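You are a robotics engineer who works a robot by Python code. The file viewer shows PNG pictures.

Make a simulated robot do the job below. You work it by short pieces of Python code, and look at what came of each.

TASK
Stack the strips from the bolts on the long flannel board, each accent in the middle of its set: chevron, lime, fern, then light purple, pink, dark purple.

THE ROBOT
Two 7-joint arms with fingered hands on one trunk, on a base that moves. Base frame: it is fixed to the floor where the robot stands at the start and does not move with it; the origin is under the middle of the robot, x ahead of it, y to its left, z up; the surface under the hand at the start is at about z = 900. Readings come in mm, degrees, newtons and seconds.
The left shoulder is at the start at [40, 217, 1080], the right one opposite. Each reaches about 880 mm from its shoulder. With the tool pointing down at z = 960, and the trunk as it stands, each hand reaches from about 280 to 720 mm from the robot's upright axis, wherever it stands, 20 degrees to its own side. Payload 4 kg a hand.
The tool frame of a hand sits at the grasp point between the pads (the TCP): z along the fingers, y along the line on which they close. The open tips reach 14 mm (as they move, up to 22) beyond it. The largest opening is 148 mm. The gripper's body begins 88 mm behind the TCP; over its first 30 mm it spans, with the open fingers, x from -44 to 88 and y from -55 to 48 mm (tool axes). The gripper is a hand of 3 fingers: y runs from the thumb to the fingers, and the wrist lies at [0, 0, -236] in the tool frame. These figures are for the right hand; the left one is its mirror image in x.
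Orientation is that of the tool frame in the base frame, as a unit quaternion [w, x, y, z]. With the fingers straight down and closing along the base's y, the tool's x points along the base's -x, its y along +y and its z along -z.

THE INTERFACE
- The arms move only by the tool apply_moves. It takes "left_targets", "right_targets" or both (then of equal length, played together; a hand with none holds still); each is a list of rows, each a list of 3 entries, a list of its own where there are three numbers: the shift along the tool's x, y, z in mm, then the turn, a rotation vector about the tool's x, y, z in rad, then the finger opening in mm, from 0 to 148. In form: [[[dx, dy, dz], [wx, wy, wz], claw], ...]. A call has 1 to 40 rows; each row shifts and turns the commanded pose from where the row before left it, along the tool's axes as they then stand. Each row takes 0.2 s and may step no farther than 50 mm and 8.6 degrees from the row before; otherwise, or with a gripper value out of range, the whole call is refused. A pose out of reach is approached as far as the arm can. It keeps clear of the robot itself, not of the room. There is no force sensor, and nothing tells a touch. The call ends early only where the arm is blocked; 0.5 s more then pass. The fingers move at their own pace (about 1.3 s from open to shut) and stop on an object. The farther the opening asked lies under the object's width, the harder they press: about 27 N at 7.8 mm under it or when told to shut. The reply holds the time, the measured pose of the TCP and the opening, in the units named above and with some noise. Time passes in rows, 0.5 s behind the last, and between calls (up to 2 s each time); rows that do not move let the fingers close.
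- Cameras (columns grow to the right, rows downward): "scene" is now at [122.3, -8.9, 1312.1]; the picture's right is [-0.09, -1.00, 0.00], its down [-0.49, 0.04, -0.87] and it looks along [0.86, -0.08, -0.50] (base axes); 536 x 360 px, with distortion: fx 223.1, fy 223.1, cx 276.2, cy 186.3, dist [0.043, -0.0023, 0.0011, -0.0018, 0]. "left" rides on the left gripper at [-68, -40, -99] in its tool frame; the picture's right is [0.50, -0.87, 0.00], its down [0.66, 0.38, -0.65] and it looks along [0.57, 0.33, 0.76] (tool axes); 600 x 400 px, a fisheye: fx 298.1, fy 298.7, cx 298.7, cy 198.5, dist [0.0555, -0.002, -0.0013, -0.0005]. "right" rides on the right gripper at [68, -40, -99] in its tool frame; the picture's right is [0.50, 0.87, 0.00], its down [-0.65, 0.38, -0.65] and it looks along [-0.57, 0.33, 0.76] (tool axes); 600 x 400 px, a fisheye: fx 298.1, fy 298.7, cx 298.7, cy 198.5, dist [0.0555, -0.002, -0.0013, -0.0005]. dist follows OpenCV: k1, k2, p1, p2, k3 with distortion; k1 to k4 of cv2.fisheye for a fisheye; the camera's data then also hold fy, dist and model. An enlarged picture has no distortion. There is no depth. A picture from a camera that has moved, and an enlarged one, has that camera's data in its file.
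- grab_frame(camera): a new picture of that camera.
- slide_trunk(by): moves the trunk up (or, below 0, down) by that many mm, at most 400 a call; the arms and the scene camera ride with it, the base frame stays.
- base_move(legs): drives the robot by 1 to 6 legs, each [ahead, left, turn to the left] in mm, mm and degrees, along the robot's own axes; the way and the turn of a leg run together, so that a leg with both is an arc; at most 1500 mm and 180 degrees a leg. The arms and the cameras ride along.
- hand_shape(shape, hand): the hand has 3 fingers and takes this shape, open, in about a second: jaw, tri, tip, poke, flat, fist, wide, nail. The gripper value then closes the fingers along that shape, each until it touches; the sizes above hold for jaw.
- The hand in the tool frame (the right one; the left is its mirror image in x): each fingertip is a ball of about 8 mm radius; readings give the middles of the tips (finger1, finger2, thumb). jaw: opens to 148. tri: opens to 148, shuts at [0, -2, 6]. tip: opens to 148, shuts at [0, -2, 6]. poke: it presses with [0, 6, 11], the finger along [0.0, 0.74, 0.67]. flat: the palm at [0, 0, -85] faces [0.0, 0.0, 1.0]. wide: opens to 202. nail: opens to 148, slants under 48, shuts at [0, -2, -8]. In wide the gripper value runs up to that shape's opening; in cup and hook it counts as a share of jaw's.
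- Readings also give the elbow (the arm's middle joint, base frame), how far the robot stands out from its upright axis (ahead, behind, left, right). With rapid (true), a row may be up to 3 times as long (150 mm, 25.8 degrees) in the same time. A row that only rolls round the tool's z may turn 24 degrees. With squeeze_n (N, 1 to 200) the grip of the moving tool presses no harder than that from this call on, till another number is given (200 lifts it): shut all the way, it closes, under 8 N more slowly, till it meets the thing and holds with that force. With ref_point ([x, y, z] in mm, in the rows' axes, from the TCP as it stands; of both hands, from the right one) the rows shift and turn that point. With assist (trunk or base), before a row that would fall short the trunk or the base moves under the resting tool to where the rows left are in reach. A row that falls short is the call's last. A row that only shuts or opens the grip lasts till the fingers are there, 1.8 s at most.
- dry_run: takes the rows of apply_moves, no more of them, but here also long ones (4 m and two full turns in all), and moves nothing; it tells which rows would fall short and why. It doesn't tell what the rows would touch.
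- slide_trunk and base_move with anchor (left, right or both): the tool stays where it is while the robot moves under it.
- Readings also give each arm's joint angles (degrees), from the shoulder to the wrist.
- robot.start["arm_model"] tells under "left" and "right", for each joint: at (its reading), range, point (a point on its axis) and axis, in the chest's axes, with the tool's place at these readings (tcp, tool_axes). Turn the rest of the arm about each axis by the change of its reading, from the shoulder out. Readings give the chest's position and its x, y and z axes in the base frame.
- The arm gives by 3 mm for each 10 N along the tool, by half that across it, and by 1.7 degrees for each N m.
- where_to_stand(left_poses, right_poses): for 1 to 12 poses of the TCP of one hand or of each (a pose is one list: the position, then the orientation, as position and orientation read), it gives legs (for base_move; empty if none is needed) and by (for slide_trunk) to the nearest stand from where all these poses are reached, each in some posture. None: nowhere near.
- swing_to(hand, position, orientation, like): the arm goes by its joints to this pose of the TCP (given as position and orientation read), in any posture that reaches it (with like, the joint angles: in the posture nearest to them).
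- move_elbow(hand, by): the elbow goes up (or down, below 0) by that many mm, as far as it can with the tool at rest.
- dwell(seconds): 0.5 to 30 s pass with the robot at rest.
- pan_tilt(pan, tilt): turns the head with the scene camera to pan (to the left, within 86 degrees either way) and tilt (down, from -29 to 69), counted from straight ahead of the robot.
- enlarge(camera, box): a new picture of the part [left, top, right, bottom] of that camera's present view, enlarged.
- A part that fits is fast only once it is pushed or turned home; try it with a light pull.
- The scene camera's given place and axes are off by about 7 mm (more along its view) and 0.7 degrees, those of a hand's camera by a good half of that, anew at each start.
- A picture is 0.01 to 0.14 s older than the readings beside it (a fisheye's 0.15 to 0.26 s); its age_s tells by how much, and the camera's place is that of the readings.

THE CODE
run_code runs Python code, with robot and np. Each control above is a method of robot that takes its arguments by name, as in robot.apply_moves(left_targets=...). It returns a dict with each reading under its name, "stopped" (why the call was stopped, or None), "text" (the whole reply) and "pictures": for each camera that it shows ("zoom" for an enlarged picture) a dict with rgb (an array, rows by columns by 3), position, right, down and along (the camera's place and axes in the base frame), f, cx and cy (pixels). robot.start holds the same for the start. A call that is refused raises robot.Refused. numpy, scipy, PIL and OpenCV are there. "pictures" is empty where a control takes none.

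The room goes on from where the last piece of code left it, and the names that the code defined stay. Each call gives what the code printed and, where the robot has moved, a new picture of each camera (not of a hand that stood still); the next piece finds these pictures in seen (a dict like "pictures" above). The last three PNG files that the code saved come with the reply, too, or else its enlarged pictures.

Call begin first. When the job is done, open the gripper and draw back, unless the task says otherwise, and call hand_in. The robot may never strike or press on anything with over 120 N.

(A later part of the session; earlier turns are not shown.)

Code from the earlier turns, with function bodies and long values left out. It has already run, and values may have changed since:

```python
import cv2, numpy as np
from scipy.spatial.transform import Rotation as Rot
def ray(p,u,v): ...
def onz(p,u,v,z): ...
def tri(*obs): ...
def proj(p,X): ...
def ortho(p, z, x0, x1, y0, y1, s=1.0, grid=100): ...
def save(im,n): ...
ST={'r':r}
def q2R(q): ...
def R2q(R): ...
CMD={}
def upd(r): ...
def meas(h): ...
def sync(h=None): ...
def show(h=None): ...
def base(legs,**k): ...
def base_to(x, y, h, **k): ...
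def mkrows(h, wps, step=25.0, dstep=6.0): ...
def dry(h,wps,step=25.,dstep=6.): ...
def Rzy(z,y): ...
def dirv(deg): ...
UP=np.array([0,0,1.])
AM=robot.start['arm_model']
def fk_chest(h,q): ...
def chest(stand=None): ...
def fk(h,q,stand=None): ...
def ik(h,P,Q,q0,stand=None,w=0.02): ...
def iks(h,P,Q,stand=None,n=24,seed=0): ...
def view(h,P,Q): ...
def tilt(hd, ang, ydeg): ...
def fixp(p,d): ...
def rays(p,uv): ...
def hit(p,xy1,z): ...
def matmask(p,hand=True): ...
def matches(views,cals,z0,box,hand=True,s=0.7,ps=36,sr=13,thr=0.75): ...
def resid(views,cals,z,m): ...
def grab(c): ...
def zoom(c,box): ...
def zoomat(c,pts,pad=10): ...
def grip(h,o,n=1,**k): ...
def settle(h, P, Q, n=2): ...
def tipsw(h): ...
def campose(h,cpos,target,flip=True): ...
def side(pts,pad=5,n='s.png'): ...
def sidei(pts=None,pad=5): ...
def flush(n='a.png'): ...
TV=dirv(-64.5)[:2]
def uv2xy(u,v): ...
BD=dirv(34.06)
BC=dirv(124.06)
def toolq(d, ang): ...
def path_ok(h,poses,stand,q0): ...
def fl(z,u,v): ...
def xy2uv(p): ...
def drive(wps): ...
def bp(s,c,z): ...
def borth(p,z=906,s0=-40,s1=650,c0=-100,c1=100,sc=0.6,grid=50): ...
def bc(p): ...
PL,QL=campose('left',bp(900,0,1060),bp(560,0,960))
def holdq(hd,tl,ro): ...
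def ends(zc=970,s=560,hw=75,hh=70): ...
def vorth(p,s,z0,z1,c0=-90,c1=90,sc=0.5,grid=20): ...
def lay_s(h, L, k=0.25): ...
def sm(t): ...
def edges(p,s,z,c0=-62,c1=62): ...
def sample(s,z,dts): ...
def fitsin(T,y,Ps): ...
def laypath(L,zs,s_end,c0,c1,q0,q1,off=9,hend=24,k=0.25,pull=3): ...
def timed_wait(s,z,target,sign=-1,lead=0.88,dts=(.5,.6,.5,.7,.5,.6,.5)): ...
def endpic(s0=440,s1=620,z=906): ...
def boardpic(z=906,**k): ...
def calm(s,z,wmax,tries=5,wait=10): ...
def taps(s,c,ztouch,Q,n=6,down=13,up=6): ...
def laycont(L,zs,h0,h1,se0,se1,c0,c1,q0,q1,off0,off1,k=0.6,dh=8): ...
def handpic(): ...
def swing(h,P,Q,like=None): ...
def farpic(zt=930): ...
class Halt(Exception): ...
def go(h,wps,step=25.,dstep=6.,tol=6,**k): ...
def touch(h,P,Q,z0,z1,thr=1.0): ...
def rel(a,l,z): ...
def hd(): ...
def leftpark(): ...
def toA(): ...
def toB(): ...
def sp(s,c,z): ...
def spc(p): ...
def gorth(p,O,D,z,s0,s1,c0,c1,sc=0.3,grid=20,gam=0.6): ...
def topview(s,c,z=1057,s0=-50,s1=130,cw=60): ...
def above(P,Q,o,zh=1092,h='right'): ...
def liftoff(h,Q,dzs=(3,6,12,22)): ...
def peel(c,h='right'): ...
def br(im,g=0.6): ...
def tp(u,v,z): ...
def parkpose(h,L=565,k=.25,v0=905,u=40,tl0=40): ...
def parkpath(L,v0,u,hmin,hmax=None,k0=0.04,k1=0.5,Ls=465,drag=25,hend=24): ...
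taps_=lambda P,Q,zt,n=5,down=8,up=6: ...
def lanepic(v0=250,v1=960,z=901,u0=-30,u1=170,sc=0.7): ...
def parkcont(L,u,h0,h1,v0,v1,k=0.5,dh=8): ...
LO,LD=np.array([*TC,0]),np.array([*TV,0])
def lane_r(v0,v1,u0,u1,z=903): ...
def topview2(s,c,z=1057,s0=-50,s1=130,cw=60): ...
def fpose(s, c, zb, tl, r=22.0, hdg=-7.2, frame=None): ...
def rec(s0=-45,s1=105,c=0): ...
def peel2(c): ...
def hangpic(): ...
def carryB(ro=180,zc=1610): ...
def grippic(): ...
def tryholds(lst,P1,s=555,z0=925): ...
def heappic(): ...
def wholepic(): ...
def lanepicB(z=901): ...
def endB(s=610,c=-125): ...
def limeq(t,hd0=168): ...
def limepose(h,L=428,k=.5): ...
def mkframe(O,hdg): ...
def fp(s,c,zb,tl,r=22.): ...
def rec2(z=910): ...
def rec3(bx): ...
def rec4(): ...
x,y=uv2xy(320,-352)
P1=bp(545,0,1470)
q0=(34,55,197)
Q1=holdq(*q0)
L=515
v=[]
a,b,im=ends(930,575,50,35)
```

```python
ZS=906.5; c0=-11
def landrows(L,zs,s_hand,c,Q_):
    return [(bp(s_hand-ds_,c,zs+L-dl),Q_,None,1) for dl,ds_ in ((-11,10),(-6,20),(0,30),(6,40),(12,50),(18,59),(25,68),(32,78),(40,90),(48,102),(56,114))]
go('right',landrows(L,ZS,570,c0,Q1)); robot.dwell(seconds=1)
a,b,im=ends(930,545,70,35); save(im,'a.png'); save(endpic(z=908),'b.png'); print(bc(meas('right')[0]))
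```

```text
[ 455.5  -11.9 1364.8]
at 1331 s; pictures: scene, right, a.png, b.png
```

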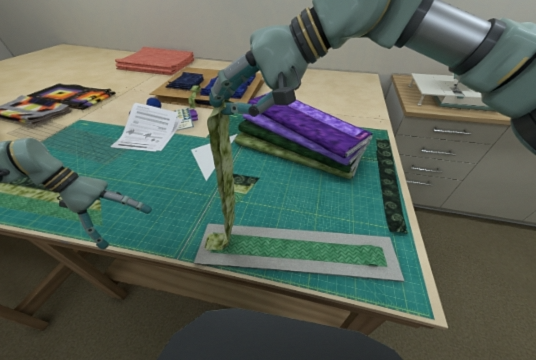

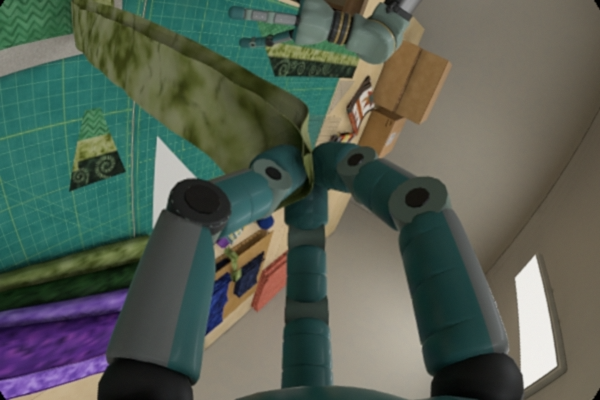

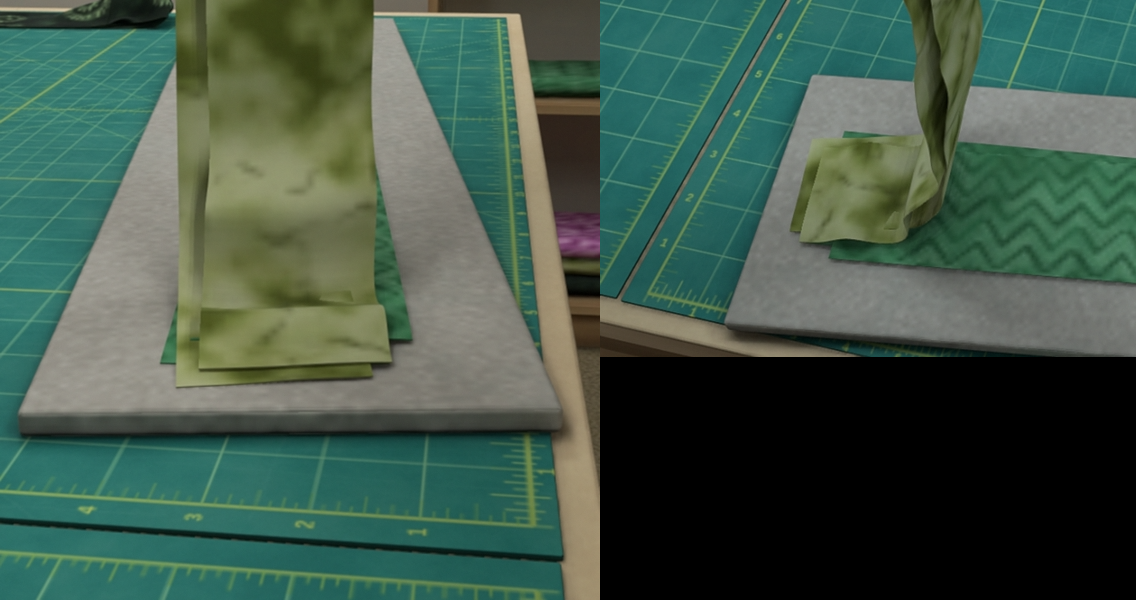

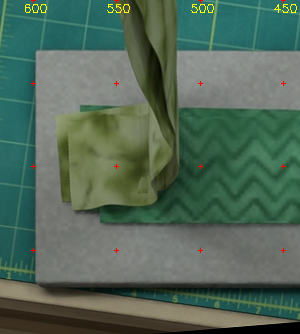

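```python
Pn=CMD['right'][0]; out=[]
for ds_ in (20,35):
    go('right',[(Pn-BD*ds_+BC*1,Q1)],step=4); robot.dwell(seconds=1); out.append(endpic(z=908))
save(np.hstack(out),'b.png'); print(bc(meas('right')[0]))
```

```text
[ 419.1  -11.5 1366.8]
at 1336 s; pictures: scene, right, b.png
```

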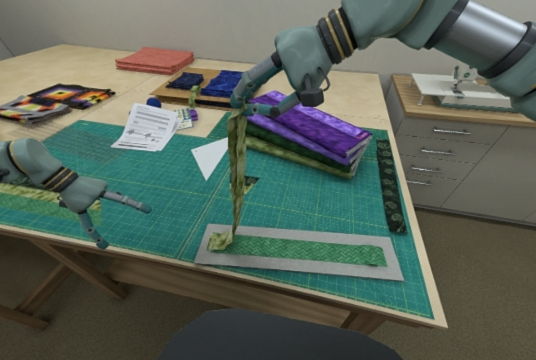

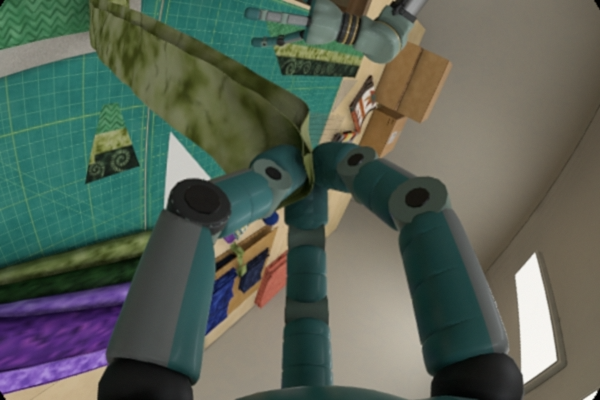

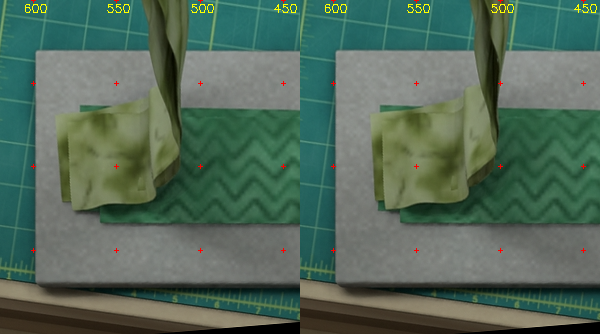

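```python
L=521
W=laycont(L,ZS,460,320,576,576,-10,-3,q0,(34,52,193),20,15,k=0.6); print(bc(W[0][0]),bc(W[-1][0]))
go('right',W); upd(robot.pan_tilt(pan=5,tilt=52)); save(boardpic(908),'b.png'); print(ST['r']['right_fingertips'])
```

```text
[ 415.5   -9.6 1358.7] [ 248.    -3.  1226.5]
[[9.4, 5.6, 7.8], [-6.6, 5.5, 7.8], [0.1, -7.4, 7.3]]
at 1342 s; pictures: scene, right, b.png
```

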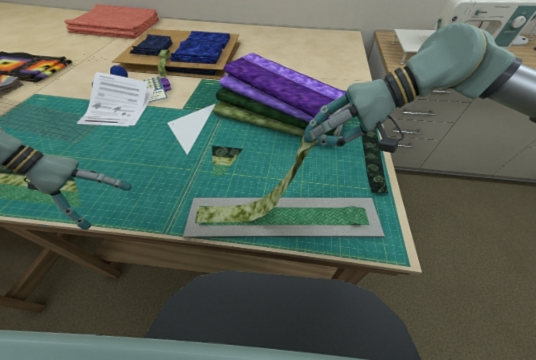

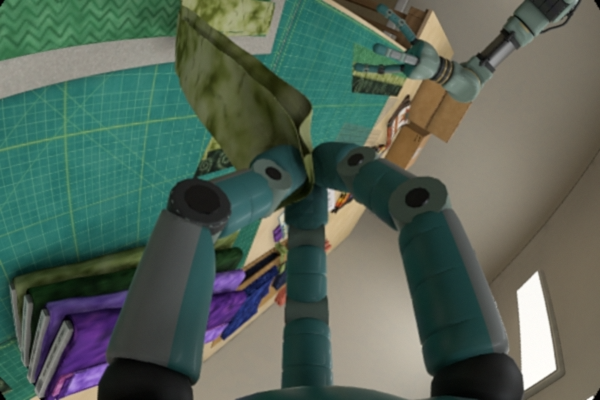

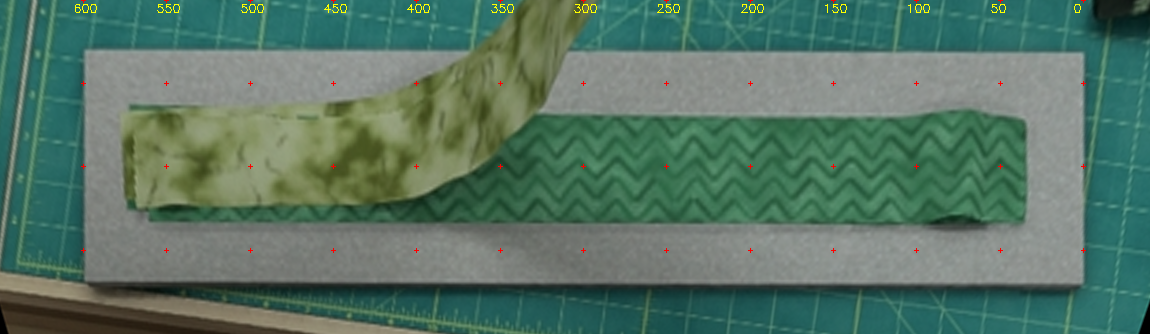

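```python
print(CMD)
boardpic(908)
```

```text
{'left': (array([1088.9,  520.9, 1019.6]), Rotation.from_matrix(array([[-0.3, -0.8, -0.4],
                            [-0.8,  0.5, -0.3],
                            [ 0.5,  0.3, -0.8]]))), 'right': (array([ 650.2,  219.9, 1226.5]), Rotation.from_matrix(array([[-0.4,  0.6,  0.7],
                            [ 0.9,  0.1,  0.4],
                            [ 0.2,  0.8, -0.6]])))}
at 1342 s; pictures: 1678_zoom.png
```

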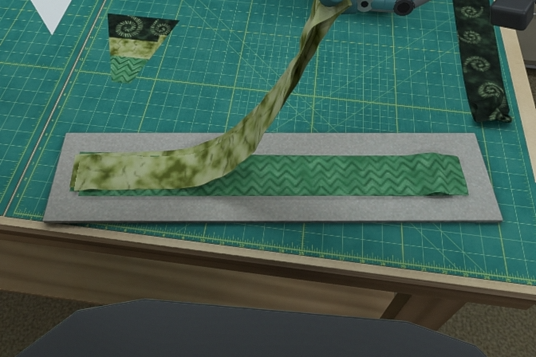

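```python
a0=boardpic(908)
go('right',laycont(521,906.5,320,200,576,574,-3,3,(34,52,193),(34,49,190),15,11,k=0.6))
robot.dwell(seconds=1)
a1=boardpic(908)
save(np.vstack([a0,a1]),'a.png'); save(wholepic(),'b.png')
```

```text
at 1347 s; pictures: scene, right, a.png, b.png
```

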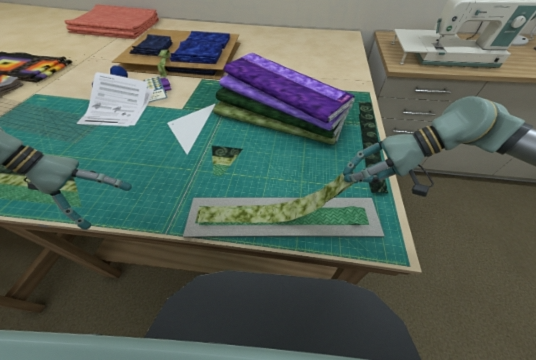

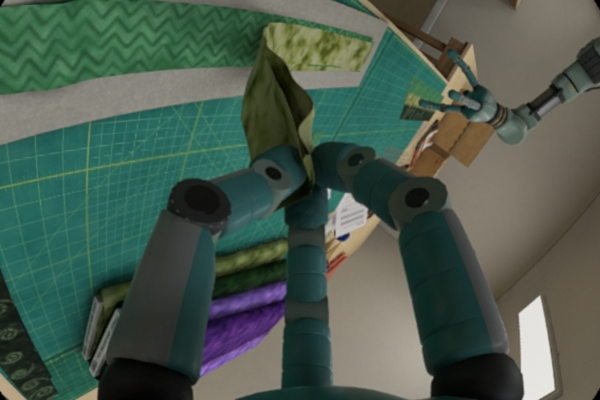

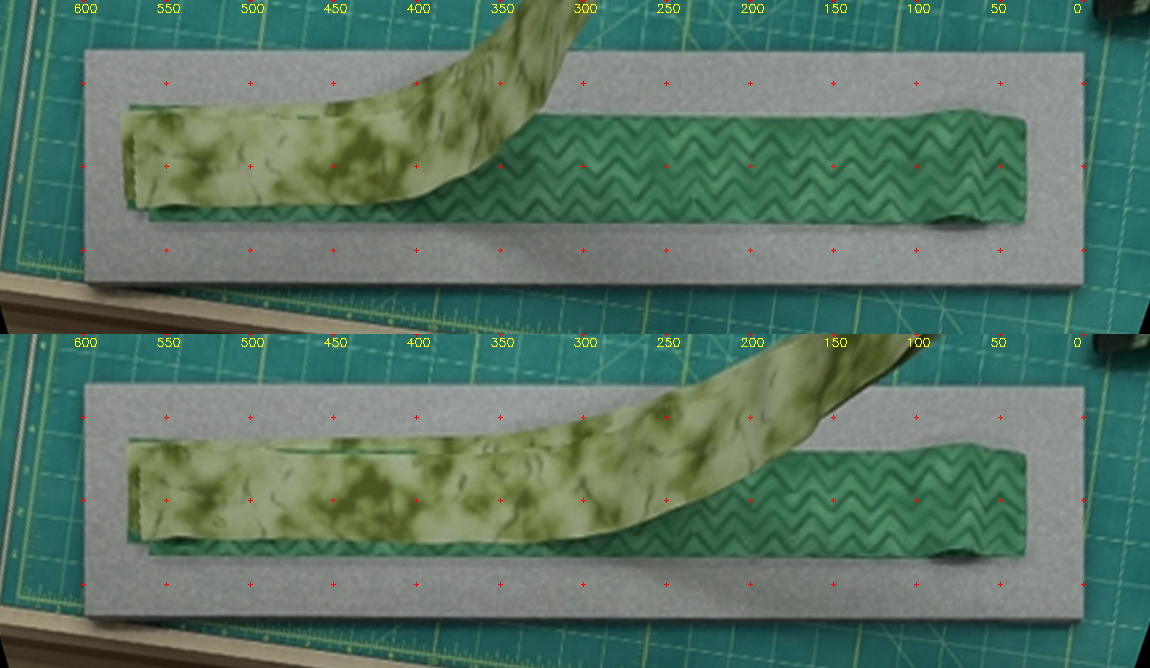

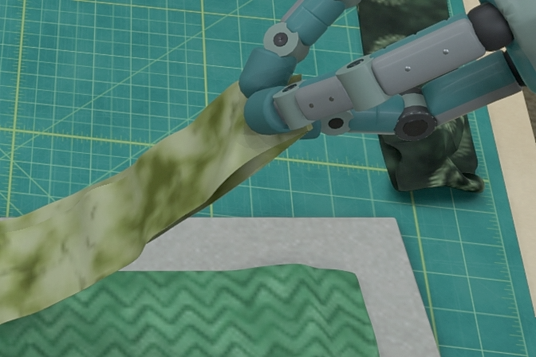

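```python
a=endpic(380,600,908); b=endpic(180,400,908)
z=zoomat('left',[bp(600,-60,900),bp(600,60,900),bp(200,0,1000)],6)
print(a.shape,b.shape)
save(np.hstack([a,b]),'a.png'); save(br(z['rgb'][::-1,::-1],.8),'b.png')
```

```text
(334, 367, 3) (334, 367, 3)
at 1349 s; pictures: a.png, b.png
```

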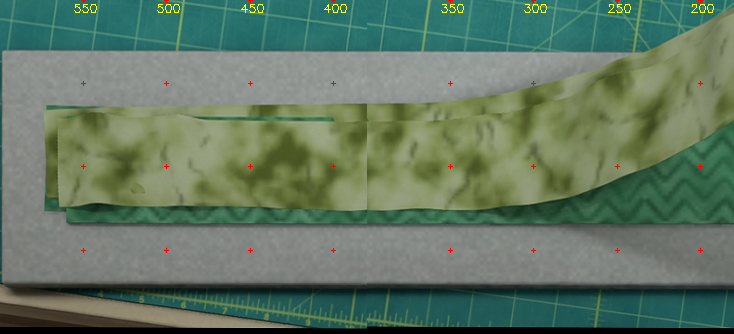

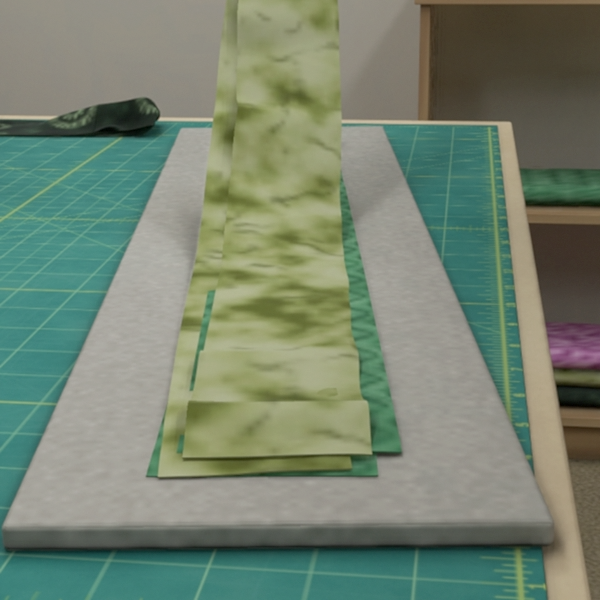

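```python
go('right',laycont(521,906.5,200,80,574,572,3,5,(34,49,190),(34,45,186),11,8,k=0.6))
robot.dwell(seconds=1)
a1=boardpic(908)
z=zoomat('left',[bp(600,-60,900),bp(600,60,900),bp(60,0,1000)],6)
save(a1,'a.png'); save(br(z['rgb'][::-1,::-1],.8),'b.png'); save(grippic(),'c.png'); print(bc(meas('right')[0]), ST['r']['right_joints'] if 'right_joints' in ST['r'] else ST['r'].keys())
```

```text
[ 62.4   6.  987. ] dict_keys(['stopped', 'text', 'time_s', 'left_position', 'left_orientation', 'left_opening', 'left_shape', 'left_fingertips', 'left_joint angles', 'left_elbow', 'right_position', 'right_orientation', 'right_opening', 'right_shape', 'right_fingertips', 'right_joint angles', 'right_elbow', "right joints allow a turn about the tool's z of", 'trunk travel left (down, up)', 'robot x, y, heading', 'stands out', 'chest position', 'chest axes', 'head pan, tilt', 'pictures'])
at 1356 s; pictures: scene, right, a.png, b.png, c.png
```

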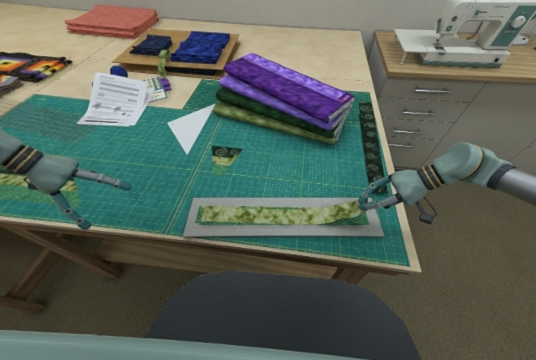

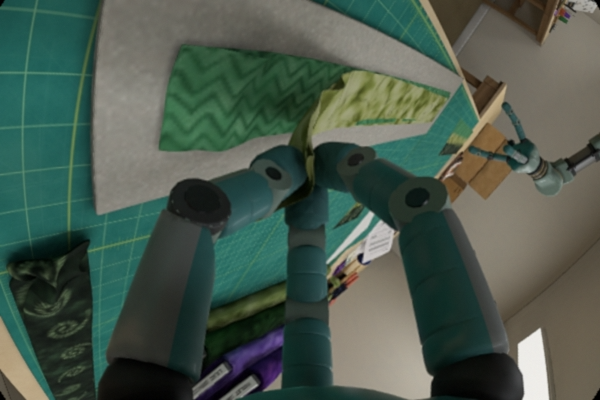

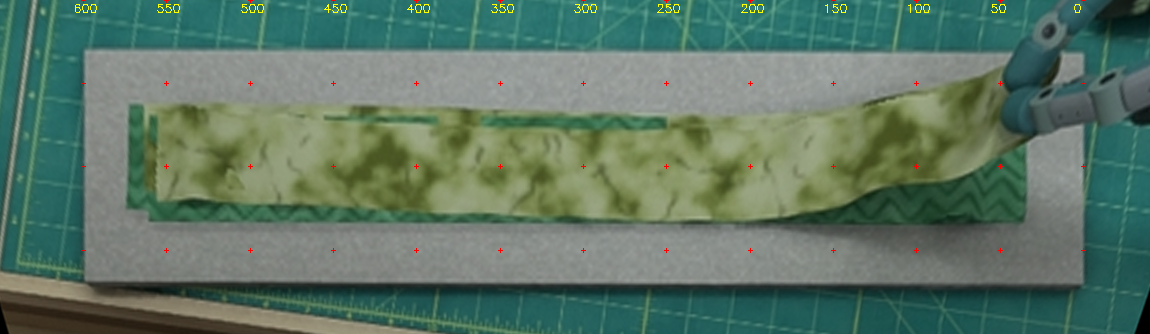

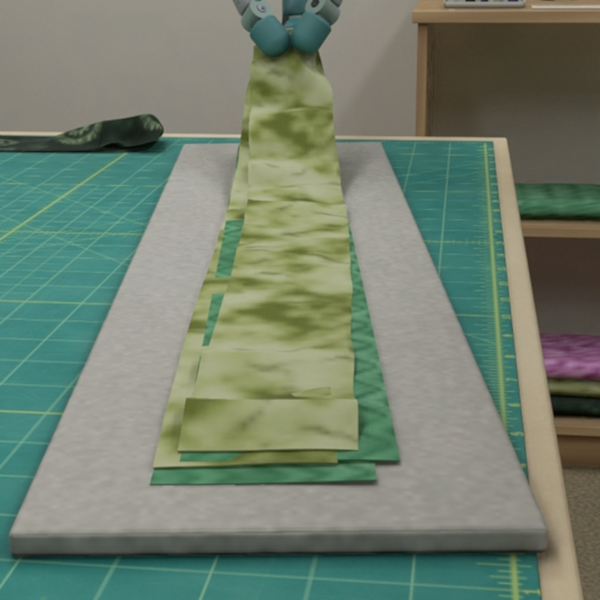

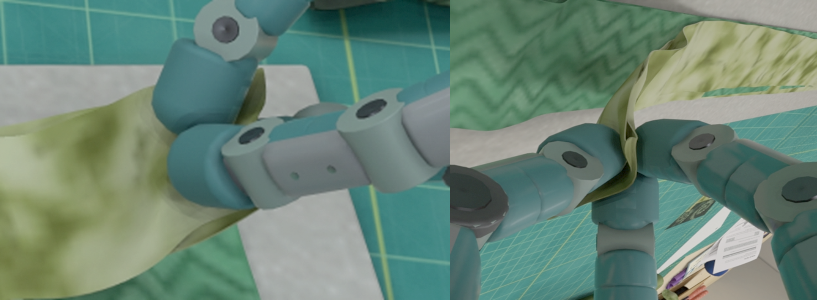

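```python
W=laycont(521,906.5,80,24,564,566,5.5,4.5,(34,45,186),(34,45,182),0,0,k=0.6,dh=5)
print(bc(W[-1][0]))
go('right',W)
robot.dwell(seconds=1)
a1=boardpic(908)
save(a1,'a.png'); save(farpic(),'b.png'); save(grippic(),'c.png'); print(bc(meas('right')[0]), ST['r']['right_joint angles'])
```

```text
[ 47.9   4.5 930.5]
[ 45.4   5.5 932.4] [59.5, 54.0, -83.6, 77.8, -74.8, 71.2, 70.8]
at 1360 s; pictures: scene, right, a.png, b.png, c.png
```

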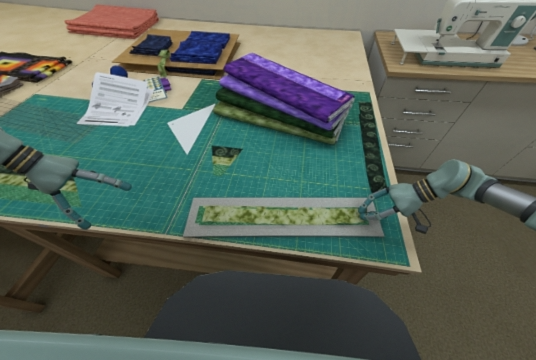

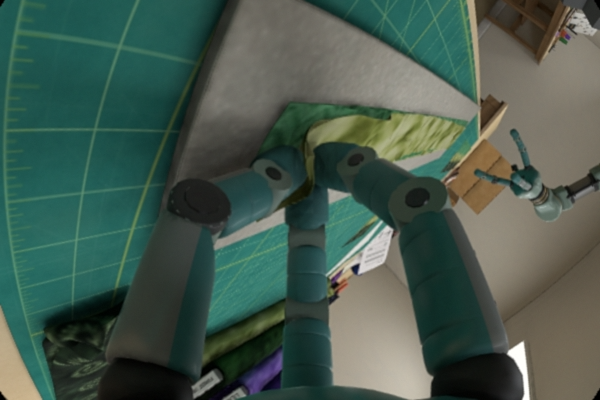

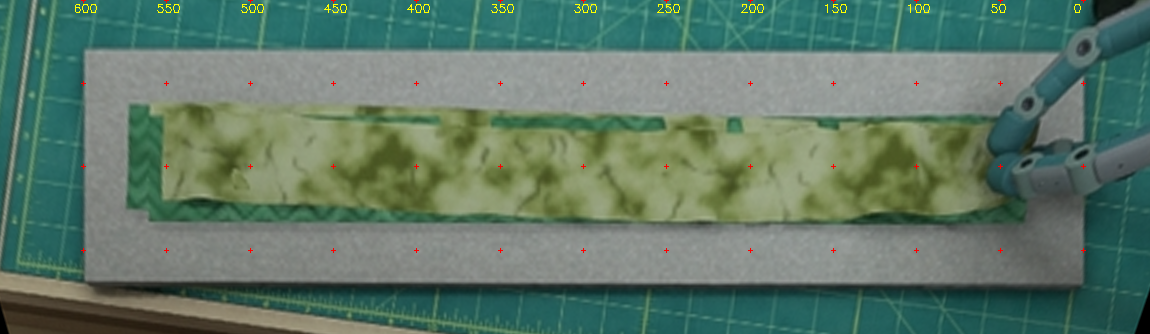

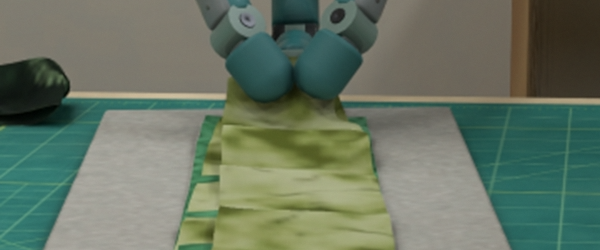

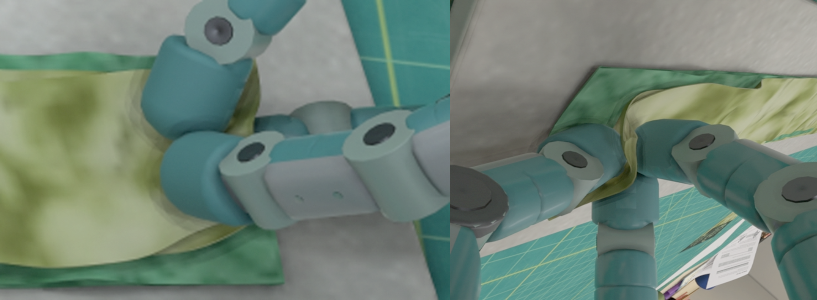

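```python
Qe=holdq(34,45,182)
go('right',[(bp(46,4.5,934),Qe)]); print(bc(meas('right')[0]))
grip('right',14,3); grip('right',20,2)
g1=grippic()
go('right',[(bp(30,4.5,944),Qe),(bp(5,4.5,965),Qe)],step=6)
g2=grippic()
go('right',[(bp(-30,4.5,1030),Qe)],step=15)
robot.dwell(seconds=1)
save(boardpic(909),'a.png'); save(farpic(),'b.png'); save(np.vstack([g1,g2]),'c.png')
```

```text
[ 45.1   5.5 938.2]
!! off by [-4.2  1.2  4.3]
at 1368 s; pictures: scene, right, a.png, b.png, c.png
```

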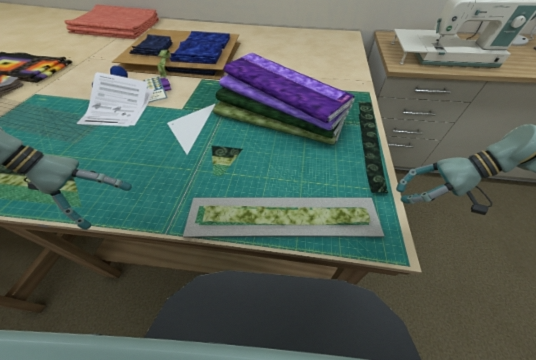

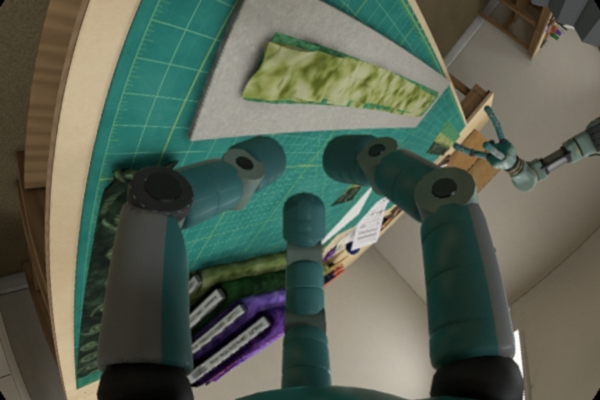

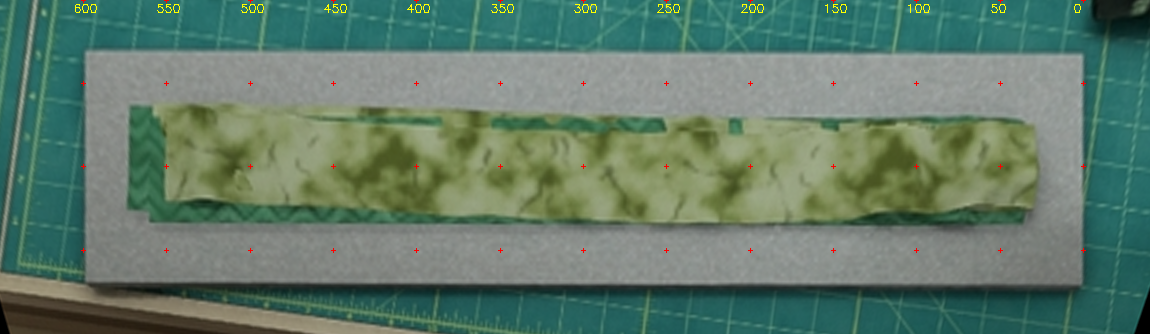

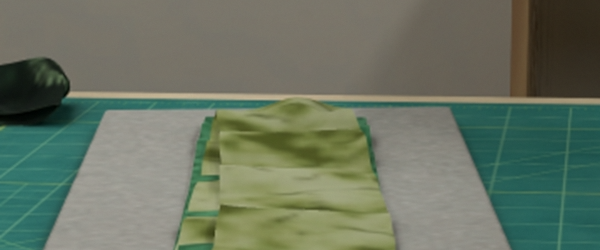

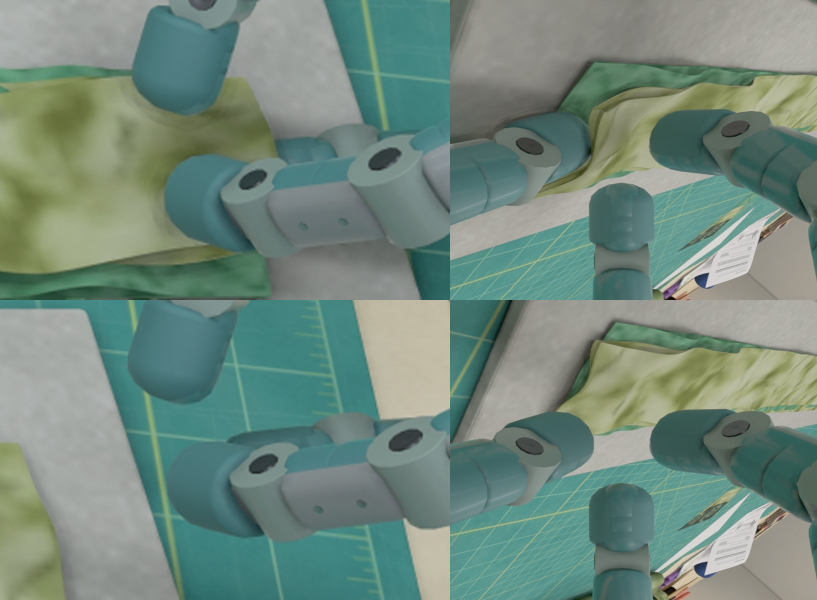

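```python
sync('right')
z=zoomat('left',[bp(580,-45,905),bp(580,45,905),bp(450,0,915)],3)
save(br(z['rgb'][::-1,::-1],.8),'a.png')
z=zoomat('scene',[bp(590,-50,905),bp(590,50,905),bp(480,0,915)],3)
save(br(z['rgb'],.8),'b.png')
z=zoomat('right',[bp(20,-45,905),bp(20,45,905),bp(300,-45,915),bp(300,45,915)],3)
save(br(z['rgb'],.8),'c.png')
```

```text
at 1368 s; pictures: a.png, b.png, c.png
```

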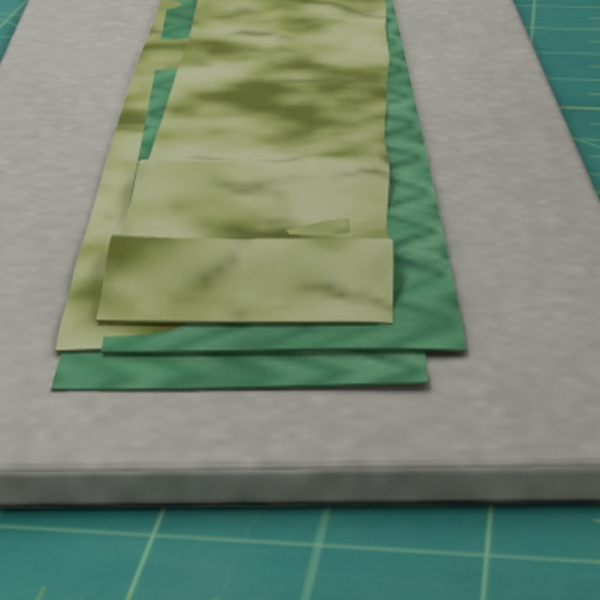

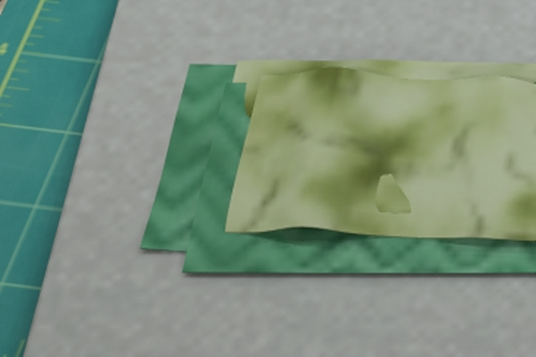

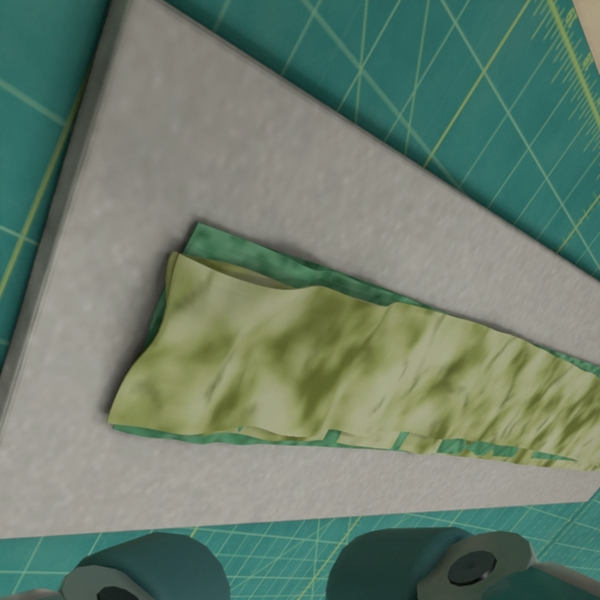

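```python
print(LO,LD,TV,np.degrees(np.arctan2(TV[1],TV[0])), ST['r']['robot x, y, heading'], ST['r']['trunk travel left (down, up)'], ST['r']['right_joint angles'])
z=zoomat('scene',[tp(0,230,901),tp(90,230,901),tp(0,400,901),tp(90,400,901)],3); save(br(z['rgb'],.6),'a.png')
```

```text
[320. 200.   0.] [ 0.4 -0.9  0. ] [ 0.4 -0.9] -64.5 [459.3, 652.6, -61.3] [-499.0, 7.0] [70.3, 61.8, -83.3, 75.7, -76.5, 88.9, 63.4]
at 1368 s; pictures: a.png
```

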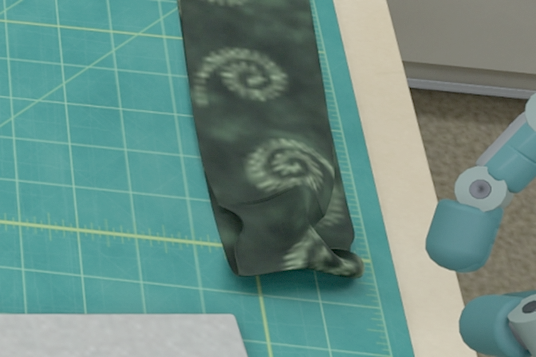

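```python
print(AM['right']['range'])
q0=ST['r']['right_joint angles']
for (u,v) in [(320,-352),(250,-330),(180,-330)]:
  for dz in (0,-100,-200):
    x,y=uv2xy(u,v)
    for ro,tl in ((180,0),(180,15),(0,0)):
        try:
            q,e,m=ik('right',tp(43,293,915),holdq(-64.5,tl,ro),q0,stand=(x,y,-61.5,ST['r']['chest position'][2]+dz))
            print(u,v,dz,ro,tl,np.round(q),round(e,1),round(m))
        except Exception as ex: print(ex); break
```

```text
[[-66.0, 170.0], [-23.0, 147.0], [-147.0, 147.0], [2.0, 144.0], [-164.0, 164.0], [-164.0, 164.0], [-172.0, 172.0]]
320 -352 0 180 0 [  68.   26.  -73.   43. -137.   96.  169.] 0.1 3
320 -352 0 180 15 [  90.   26. -144.   51.  -53.   49.  169.] 29.8 3
320 -352 0 0 0 [  78.   26. -107.   43. -103.   80.   -4.] 0.0 40
320 -352 -100 180 0 [  76.   32.  -74.   55. -140.  109.  169.] 0.1 3
320 -352 -100 180 15 [  60.   36.  -48.   74. -161.  112.  169.] 9.3 3
320 -352 -100 0 0 [  90.   31. -109.   55. -105.   89.   -1.] 0.0 38
320 -352 -200 180 0 [  91.   33.  -88.   57. -128.  113.  169.] 0.0 3
320 -352 -200 180 15 [  71.   38.  -52.   79. -161.  123.  169.] 3.0 3
320 -352 -200 0 0 [ 101.   32. -111.   57. -104.   99.   -5.] 0.0 36
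250 -330 0 180 0 [  86.   13. -144.   36.  -60.   74.  169.] 19.3 3
250 -330 0 180 15 [  90.   22. -144.   54.  -50.   50.  169.] 45.7 3
250 -330 0 0 0 [  80.   25. -108.   56. -107.   78.   12.] 0.0 39
250 -330 -100 180 0 [  68.   26.  -58.   65. -161.  125.  169.] 1.7 3
250 -330 -100 180 15 [ 103.   24. -144.   61.  -55.   61.  169.] 49.6 3
250 -330 -100 0 0 [  91.   29. -109.   65. -107.   88.   12.] 0.0 38
250 -330 -200 180 0 [  80.   29.  -66.   67. -154.  132.  169.] 0.1 3
250 -330 -200 180 15 [  73.   33.  -54.   81. -161.  129.  169.] 19.0 3
250 -330 -200 0 0 [ 101.   30. -109.   67. -105.   98.    8.] 0.0 38
180 -330 0 180 0 [  81.    2. -144.   23.  -62.   84.  169.] 21.8 3
180 -330 0 180 15 [  87.   10. -144.   42.  -51.   62.  169.] 52.7 3
180 -330 0 0 0 [  80.   17. -109.   54. -107.   79.   17.] 0.0 38
180 -330 -100 180 0 [  70.   17.  -60.   57. -161.  126.  169.] 10.5 3
180 -330 -100 180 15 [ 100.   13. -144.   53.  -53.   68.  169.] 56.6 3
180 -330 -100 0 0 [  90.   21. -109.   63. -107.   88.   18.] 0.0 38
180 -330 -200 180 0 [  80.   20.  -62.   64. -161.  137.  169.] 3.3 3
180 -330 -200 180 15 [  76.   24.  -57.   74. -161.  131.  169.] 29.8 3
180 -330 -200 0 0 [ 101.   22. -109.   65. -104.   97.   14.] 0.0 38
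at 1368 s; pictures: none, as the robot has not moved
```

```python
QF=holdq(-64.5,0,0)
go('right',[(meas('right')[0]+UP*40,None,60),(tp(43,290,1050),QF,120)],step=25,dstep=6)
upd(robot.slide_trunk(by=-100,anchor='right')) if False else None
robot.dwell(seconds=.5)
zr,im=lane_r(220,380,-10,100,905)
save(im,'a.png'); save(br(zr['rgb'],.55),'b.png'); print(ST['r']['right_joint angles'])
```

```text
[91.7, 35.6, -102.9, 61.2, -112.0, 95.9, -0.8]
at 1373 s; pictures: scene, right, a.png, b.png
```

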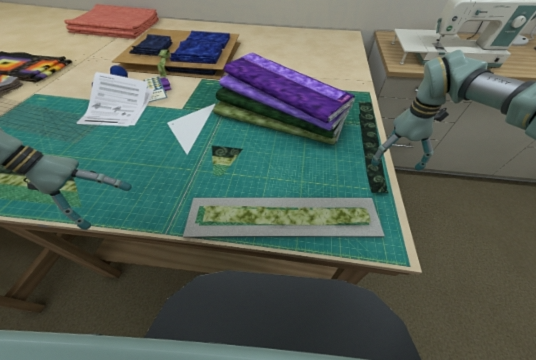

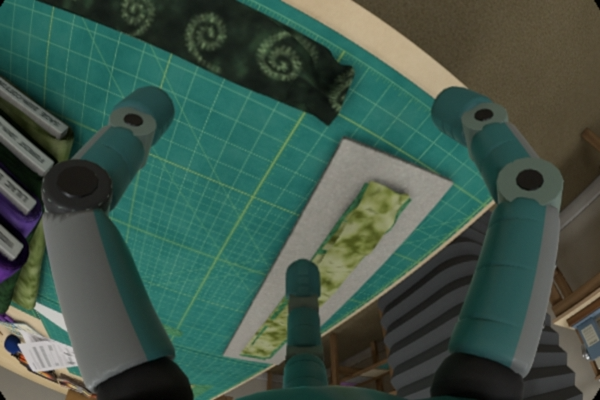

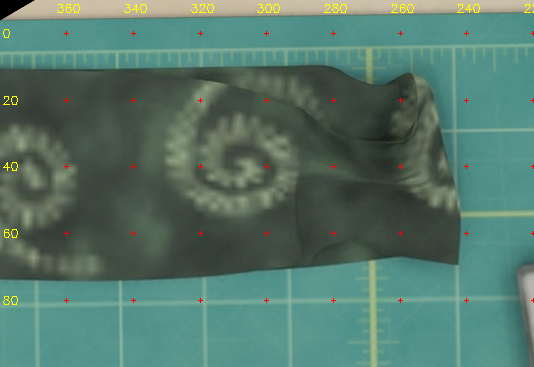

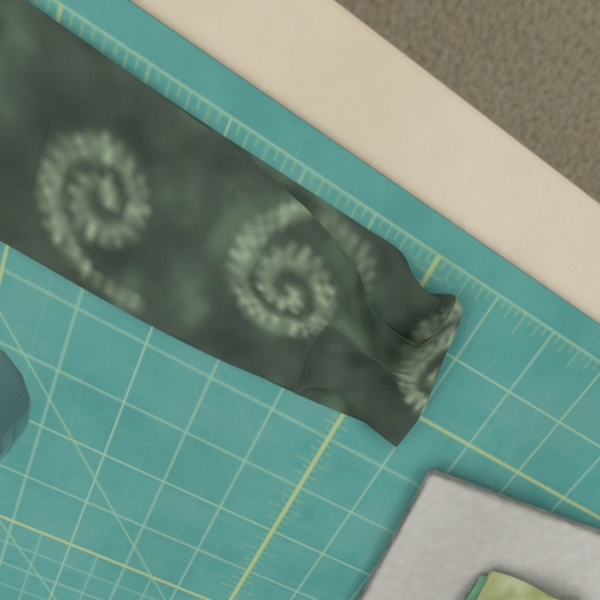

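```python
def handpts(h,P,Q_):
    sx=1 if h=='right' else -1
    pts=np.array([[71,41,6],[-71,41,6],[0,-82,6],[68*sx,-40,-99],[88*sx,-55,-100],[0,0,-236],[-44*sx,48,-100],[79,49,-40],[-79,49,-40],[0,-90,-40]],float)
    return P+Q_.apply(pts)
for flip in (True,False):
    P_,Q_=campose('left',tp(300,260,1000),tp(43,280,930),flip)
    hp=handpts('left',P_,Q_); print(flip,P_,[ (*np.round(xy2uv(p[:2])),round(p[2])) for p in hp])
    print(ik('left',P_,Q_,ST['r']['left_joint angles']))
```

```text
True [597.8  34.7 962.1] [(np.float64(108.0), np.float64(274.0), 1003), (np.float64(205.0), np.float64(196.0), 934), (np.float64(216.0), np.float64(337.0), 934), (np.float64(300.0), np.float64(260.0), 1000), (np.float64(321.0), np.float64(261.0), 987), (np.float64(311.0), np.float64(258.0), 1158), (np.float64(182.0), np.float64(249.0), 1080), (np.float64(125.0), np.float64(270.0), 1047), (np.float64(232.0), np.float64(182.0), 971), (np.float64(245.0), np.float64(342.0), 970)]
(array([ 73.3, -18.5, -92.9,  13.1, -82.5,  69.3,  31.6]), np.float64(0.4821576486562545), 4.477650249950173)
False [596.1  32.3 971.6] [(np.float64(136.0), np.float64(273.0), 900), (np.float64(195.0), np.float64(340.0), 1011), (np.float64(184.0), np.float64(198.0), 1011), (np.float64(300.0), np.float64(260.0), 1000), (np.float64(311.0), np.float64(256.0), 1022), (np.float64(389.0), np.float64(254.0), 870), (np.float64(242.0), np.float64(285.0), 872), (np.float64(173.0), np.float64(273.0), 871), (np.float64(238.0), np.float64(348.0), 994), (np.float64(226.0), np.float64(188.0), 995)]
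(array([  52.3,  -10.7, -104.5,   10.8,   13.9,   79. ,  142. ]), np.float64(54.69380212603167), 8.778811060772744)
at 1373 s; pictures: none, as the robot has not moved
```

```python
PLF,QLF=campose('left',tp(440,250,1020),tp(43,280,950),True)
hp=handpts('left',PLF,QLF); print([ (*np.round(xy2uv(p[:2])).tolist(),round(p[2])) for p in hp])
print(ik('left',PLF,QLF,ST['r']['left_joint angles']))
go('left',[(PL+UP*60,QL),(PLF+UP*50,QLF),(PLF,QLF)],step=30)
robot.dwell(seconds=.5)
def sidef(v0=225,v1=350,u=43,z1=950):
    z=zoomat('left',[tp(u,v0,895),tp(u,v1,895),tp(u,v0,z1),tp(u,v1,z1)],2); return z
z=sidef(); save(br(z['rgb'][::-1,::-1],.55),'a.png')
```

```text
[(249.0, 264.0, 1040), (339.0, 186.0, 963), (350.0, 327.0, 963), (440.0, 250.0, 1020), (460.0, 251.0, 1005), (465.0, 247.0, 1176), (330.0, 238.0, 1110), (270.0, 259.0, 1083), (370.0, 173.0, 996), (382.0, 332.0, 996)]
(array([ 74. ,  14.1, -88.4,  57.9, -86.4,  63.9,  44.7]), np.float64(0.018484406401735525), 37.14328506166329)
at 1380 s; pictures: scene, left, a.png
```

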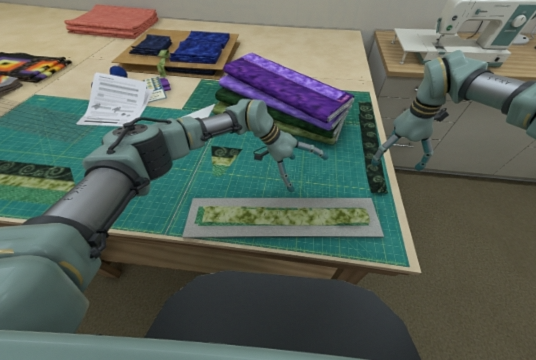

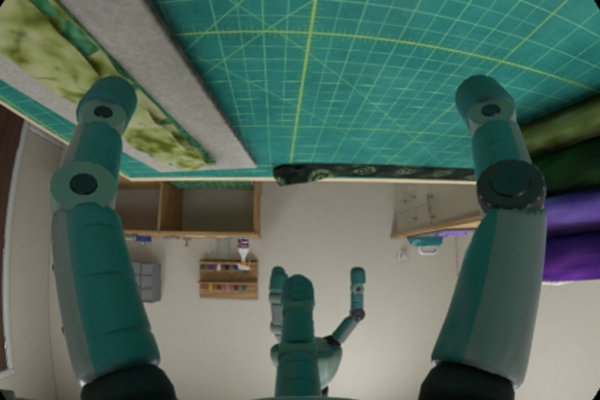

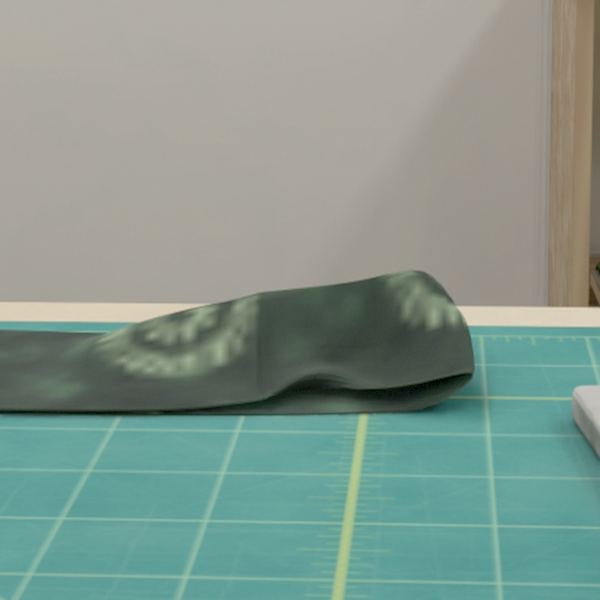

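```python
print(ST['r']['stands out'], ST['r']['chest position'])
q0=[68,26,-73,43,-137,96,169]
for (u,v,h_) in [(320,-352,-61.5),(380,-352,-61.5),(420,-340,-61.5),(320,-380,-40),(380,-380,-40),(440,-380,-40)]:
  for dz in (0,-150):
    x,y=uv2xy(u,v)
    for sw in (-103,):
        q,e,m=ik('right',tp(43,290,918),holdq(-64.5,0,180),[85,28,-100,50,-105,85,160],stand=(x,y,h_,ST['r']['chest position'][2]+dz))
        print(u,v,h_,dz,np.round(q),round(e,1),round(m))
```

```text
[706.0, 276.0, 353.0, 479.0] [462.3, 645.8, 1330.5]
320 -352 -61.5 0 [  66.   27.  -70.   45. -140.   97.  169.] 0.1 3
320 -352 -61.5 -150 [  82.   34.  -78.   58. -137.  114.  169.] 0.1 3
380 -352 -61.5 0 [  76.   31. -102.   39. -106.   82.  167.] 0.0 5
380 -352 -61.5 -150 [  93.   37. -106.   54. -109.   97.  169.] 0.0 3
420 -340 -61.5 0 [  76.   35. -102.   40. -105.   81.  165.] 0.0 7
420 -340 -61.5 -150 [  94.   42. -106.   55. -109.   97.  166.] 0.0 6
320 -380 -40 0 [  43.   53.  -37.   64. -153.  107.  169.] 0.1 3
320 -380 -40 -150 [  65.   63.  -56.   74. -146.  122.  169.] 0.1 3
380 -380 -40 0 [  49.   61.  -54.   58. -134.   95.  169.] 0.1 3
380 -380 -40 -150 [  80.   70.  -81.   69. -127.  108.  169.] 0.1 3
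440 -380 -40 0 [  71.   65. -101.   49.  -99.   76.  166.] 0.0 6
440 -380 -40 -150 [  95.   72. -105.   62. -114.   99.  163.] 0.0 9
at 1380 s; pictures: none, as the robot has not moved
```

```python
grip('right',40,2)
r=base_to(*uv2xy(430,-342),-61.5,anchor='both'); print(r['stopped'], xy2uv(r['robot x, y, heading']))
sync('right'); sync('left')
QF=holdq(-64.5,0,180)
try:
    go('right',[(tp(43,290,1030),holdq(25.5,0,0)*Rot.identity()) if False else (tp(43,290,1030),holdq(-64.5,0,90)),(tp(43,290,1000),QF)],dstep=8)
except Halt as e: print(e)
print(ST['r']['right_joint angles'], meas('right')[0])
```

```text
None [ 426.7 -339.4]
[79.8, 42.5, -87.7, 52.7, -123.3, 97.9, 164.0] [484.9 -42.2 998.3]
at 1392 s; pictures: scene, right
```

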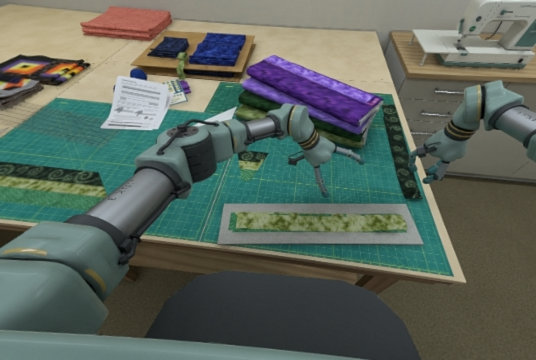

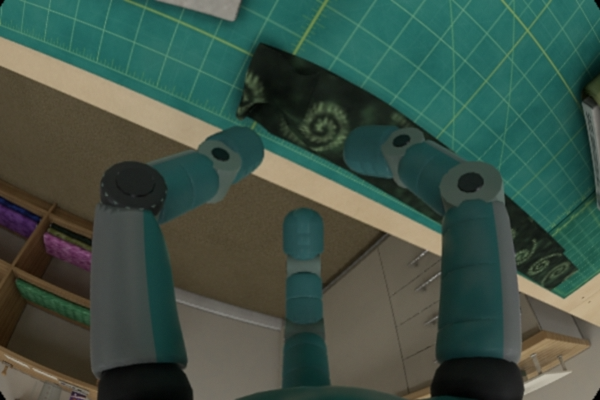

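```python
ln=lambda s,c,z: tp(c,s,z)
lnc=lambda p: np.array([xy2uv(p[:2])[1],xy2uv(p[:2])[0],p[2]])
for o in (0,10,20,28,34,40,48):
    r=grip('right',o,3,squeeze_n=6); print(o,r['right_opening'],r['right_fingertips'])
grip('right',100,3)
zr,im=lane_r(220,380,-10,100,908); save(im,'a.png')
z=sidef(); save(br(z['rgb'][::-1,::-1],.55),'b.png')
```

```text
0 0.0 [[7.5, 4.4, 6.7], [-6.4, 4.0, 7.0], [-0.1, -6.1, 7.5]]
10 11.0 [[11.2, 6.6, 6.1], [-11.6, 7.1, 5.1], [-0.3, -13.5, 5.6]]
20 20.4 [[16.3, 9.3, 6.4], [-15.4, 9.2, 6.2], [0.6, -18.0, 6.5]]
28 28.5 [[18.9, 11.0, 6.1], [-19.2, 11.1, 6.2], [-0.4, -22.7, 5.7]]
34 33.9 [[21.5, 13.4, 5.8], [-20.9, 11.8, 6.6], [0.2, -25.2, 6.0]]
40 40.1 [[23.9, 13.5, 5.7], [-23.7, 13.5, 6.3], [0.0, -27.6, 5.7]]
48 48.4 [[28.0, 15.9, 6.1], [-28.1, 16.2, 6.3], [0.2, -32.3, 5.6]]
at 1402 s; pictures: scene, right, a.png, b.png
```

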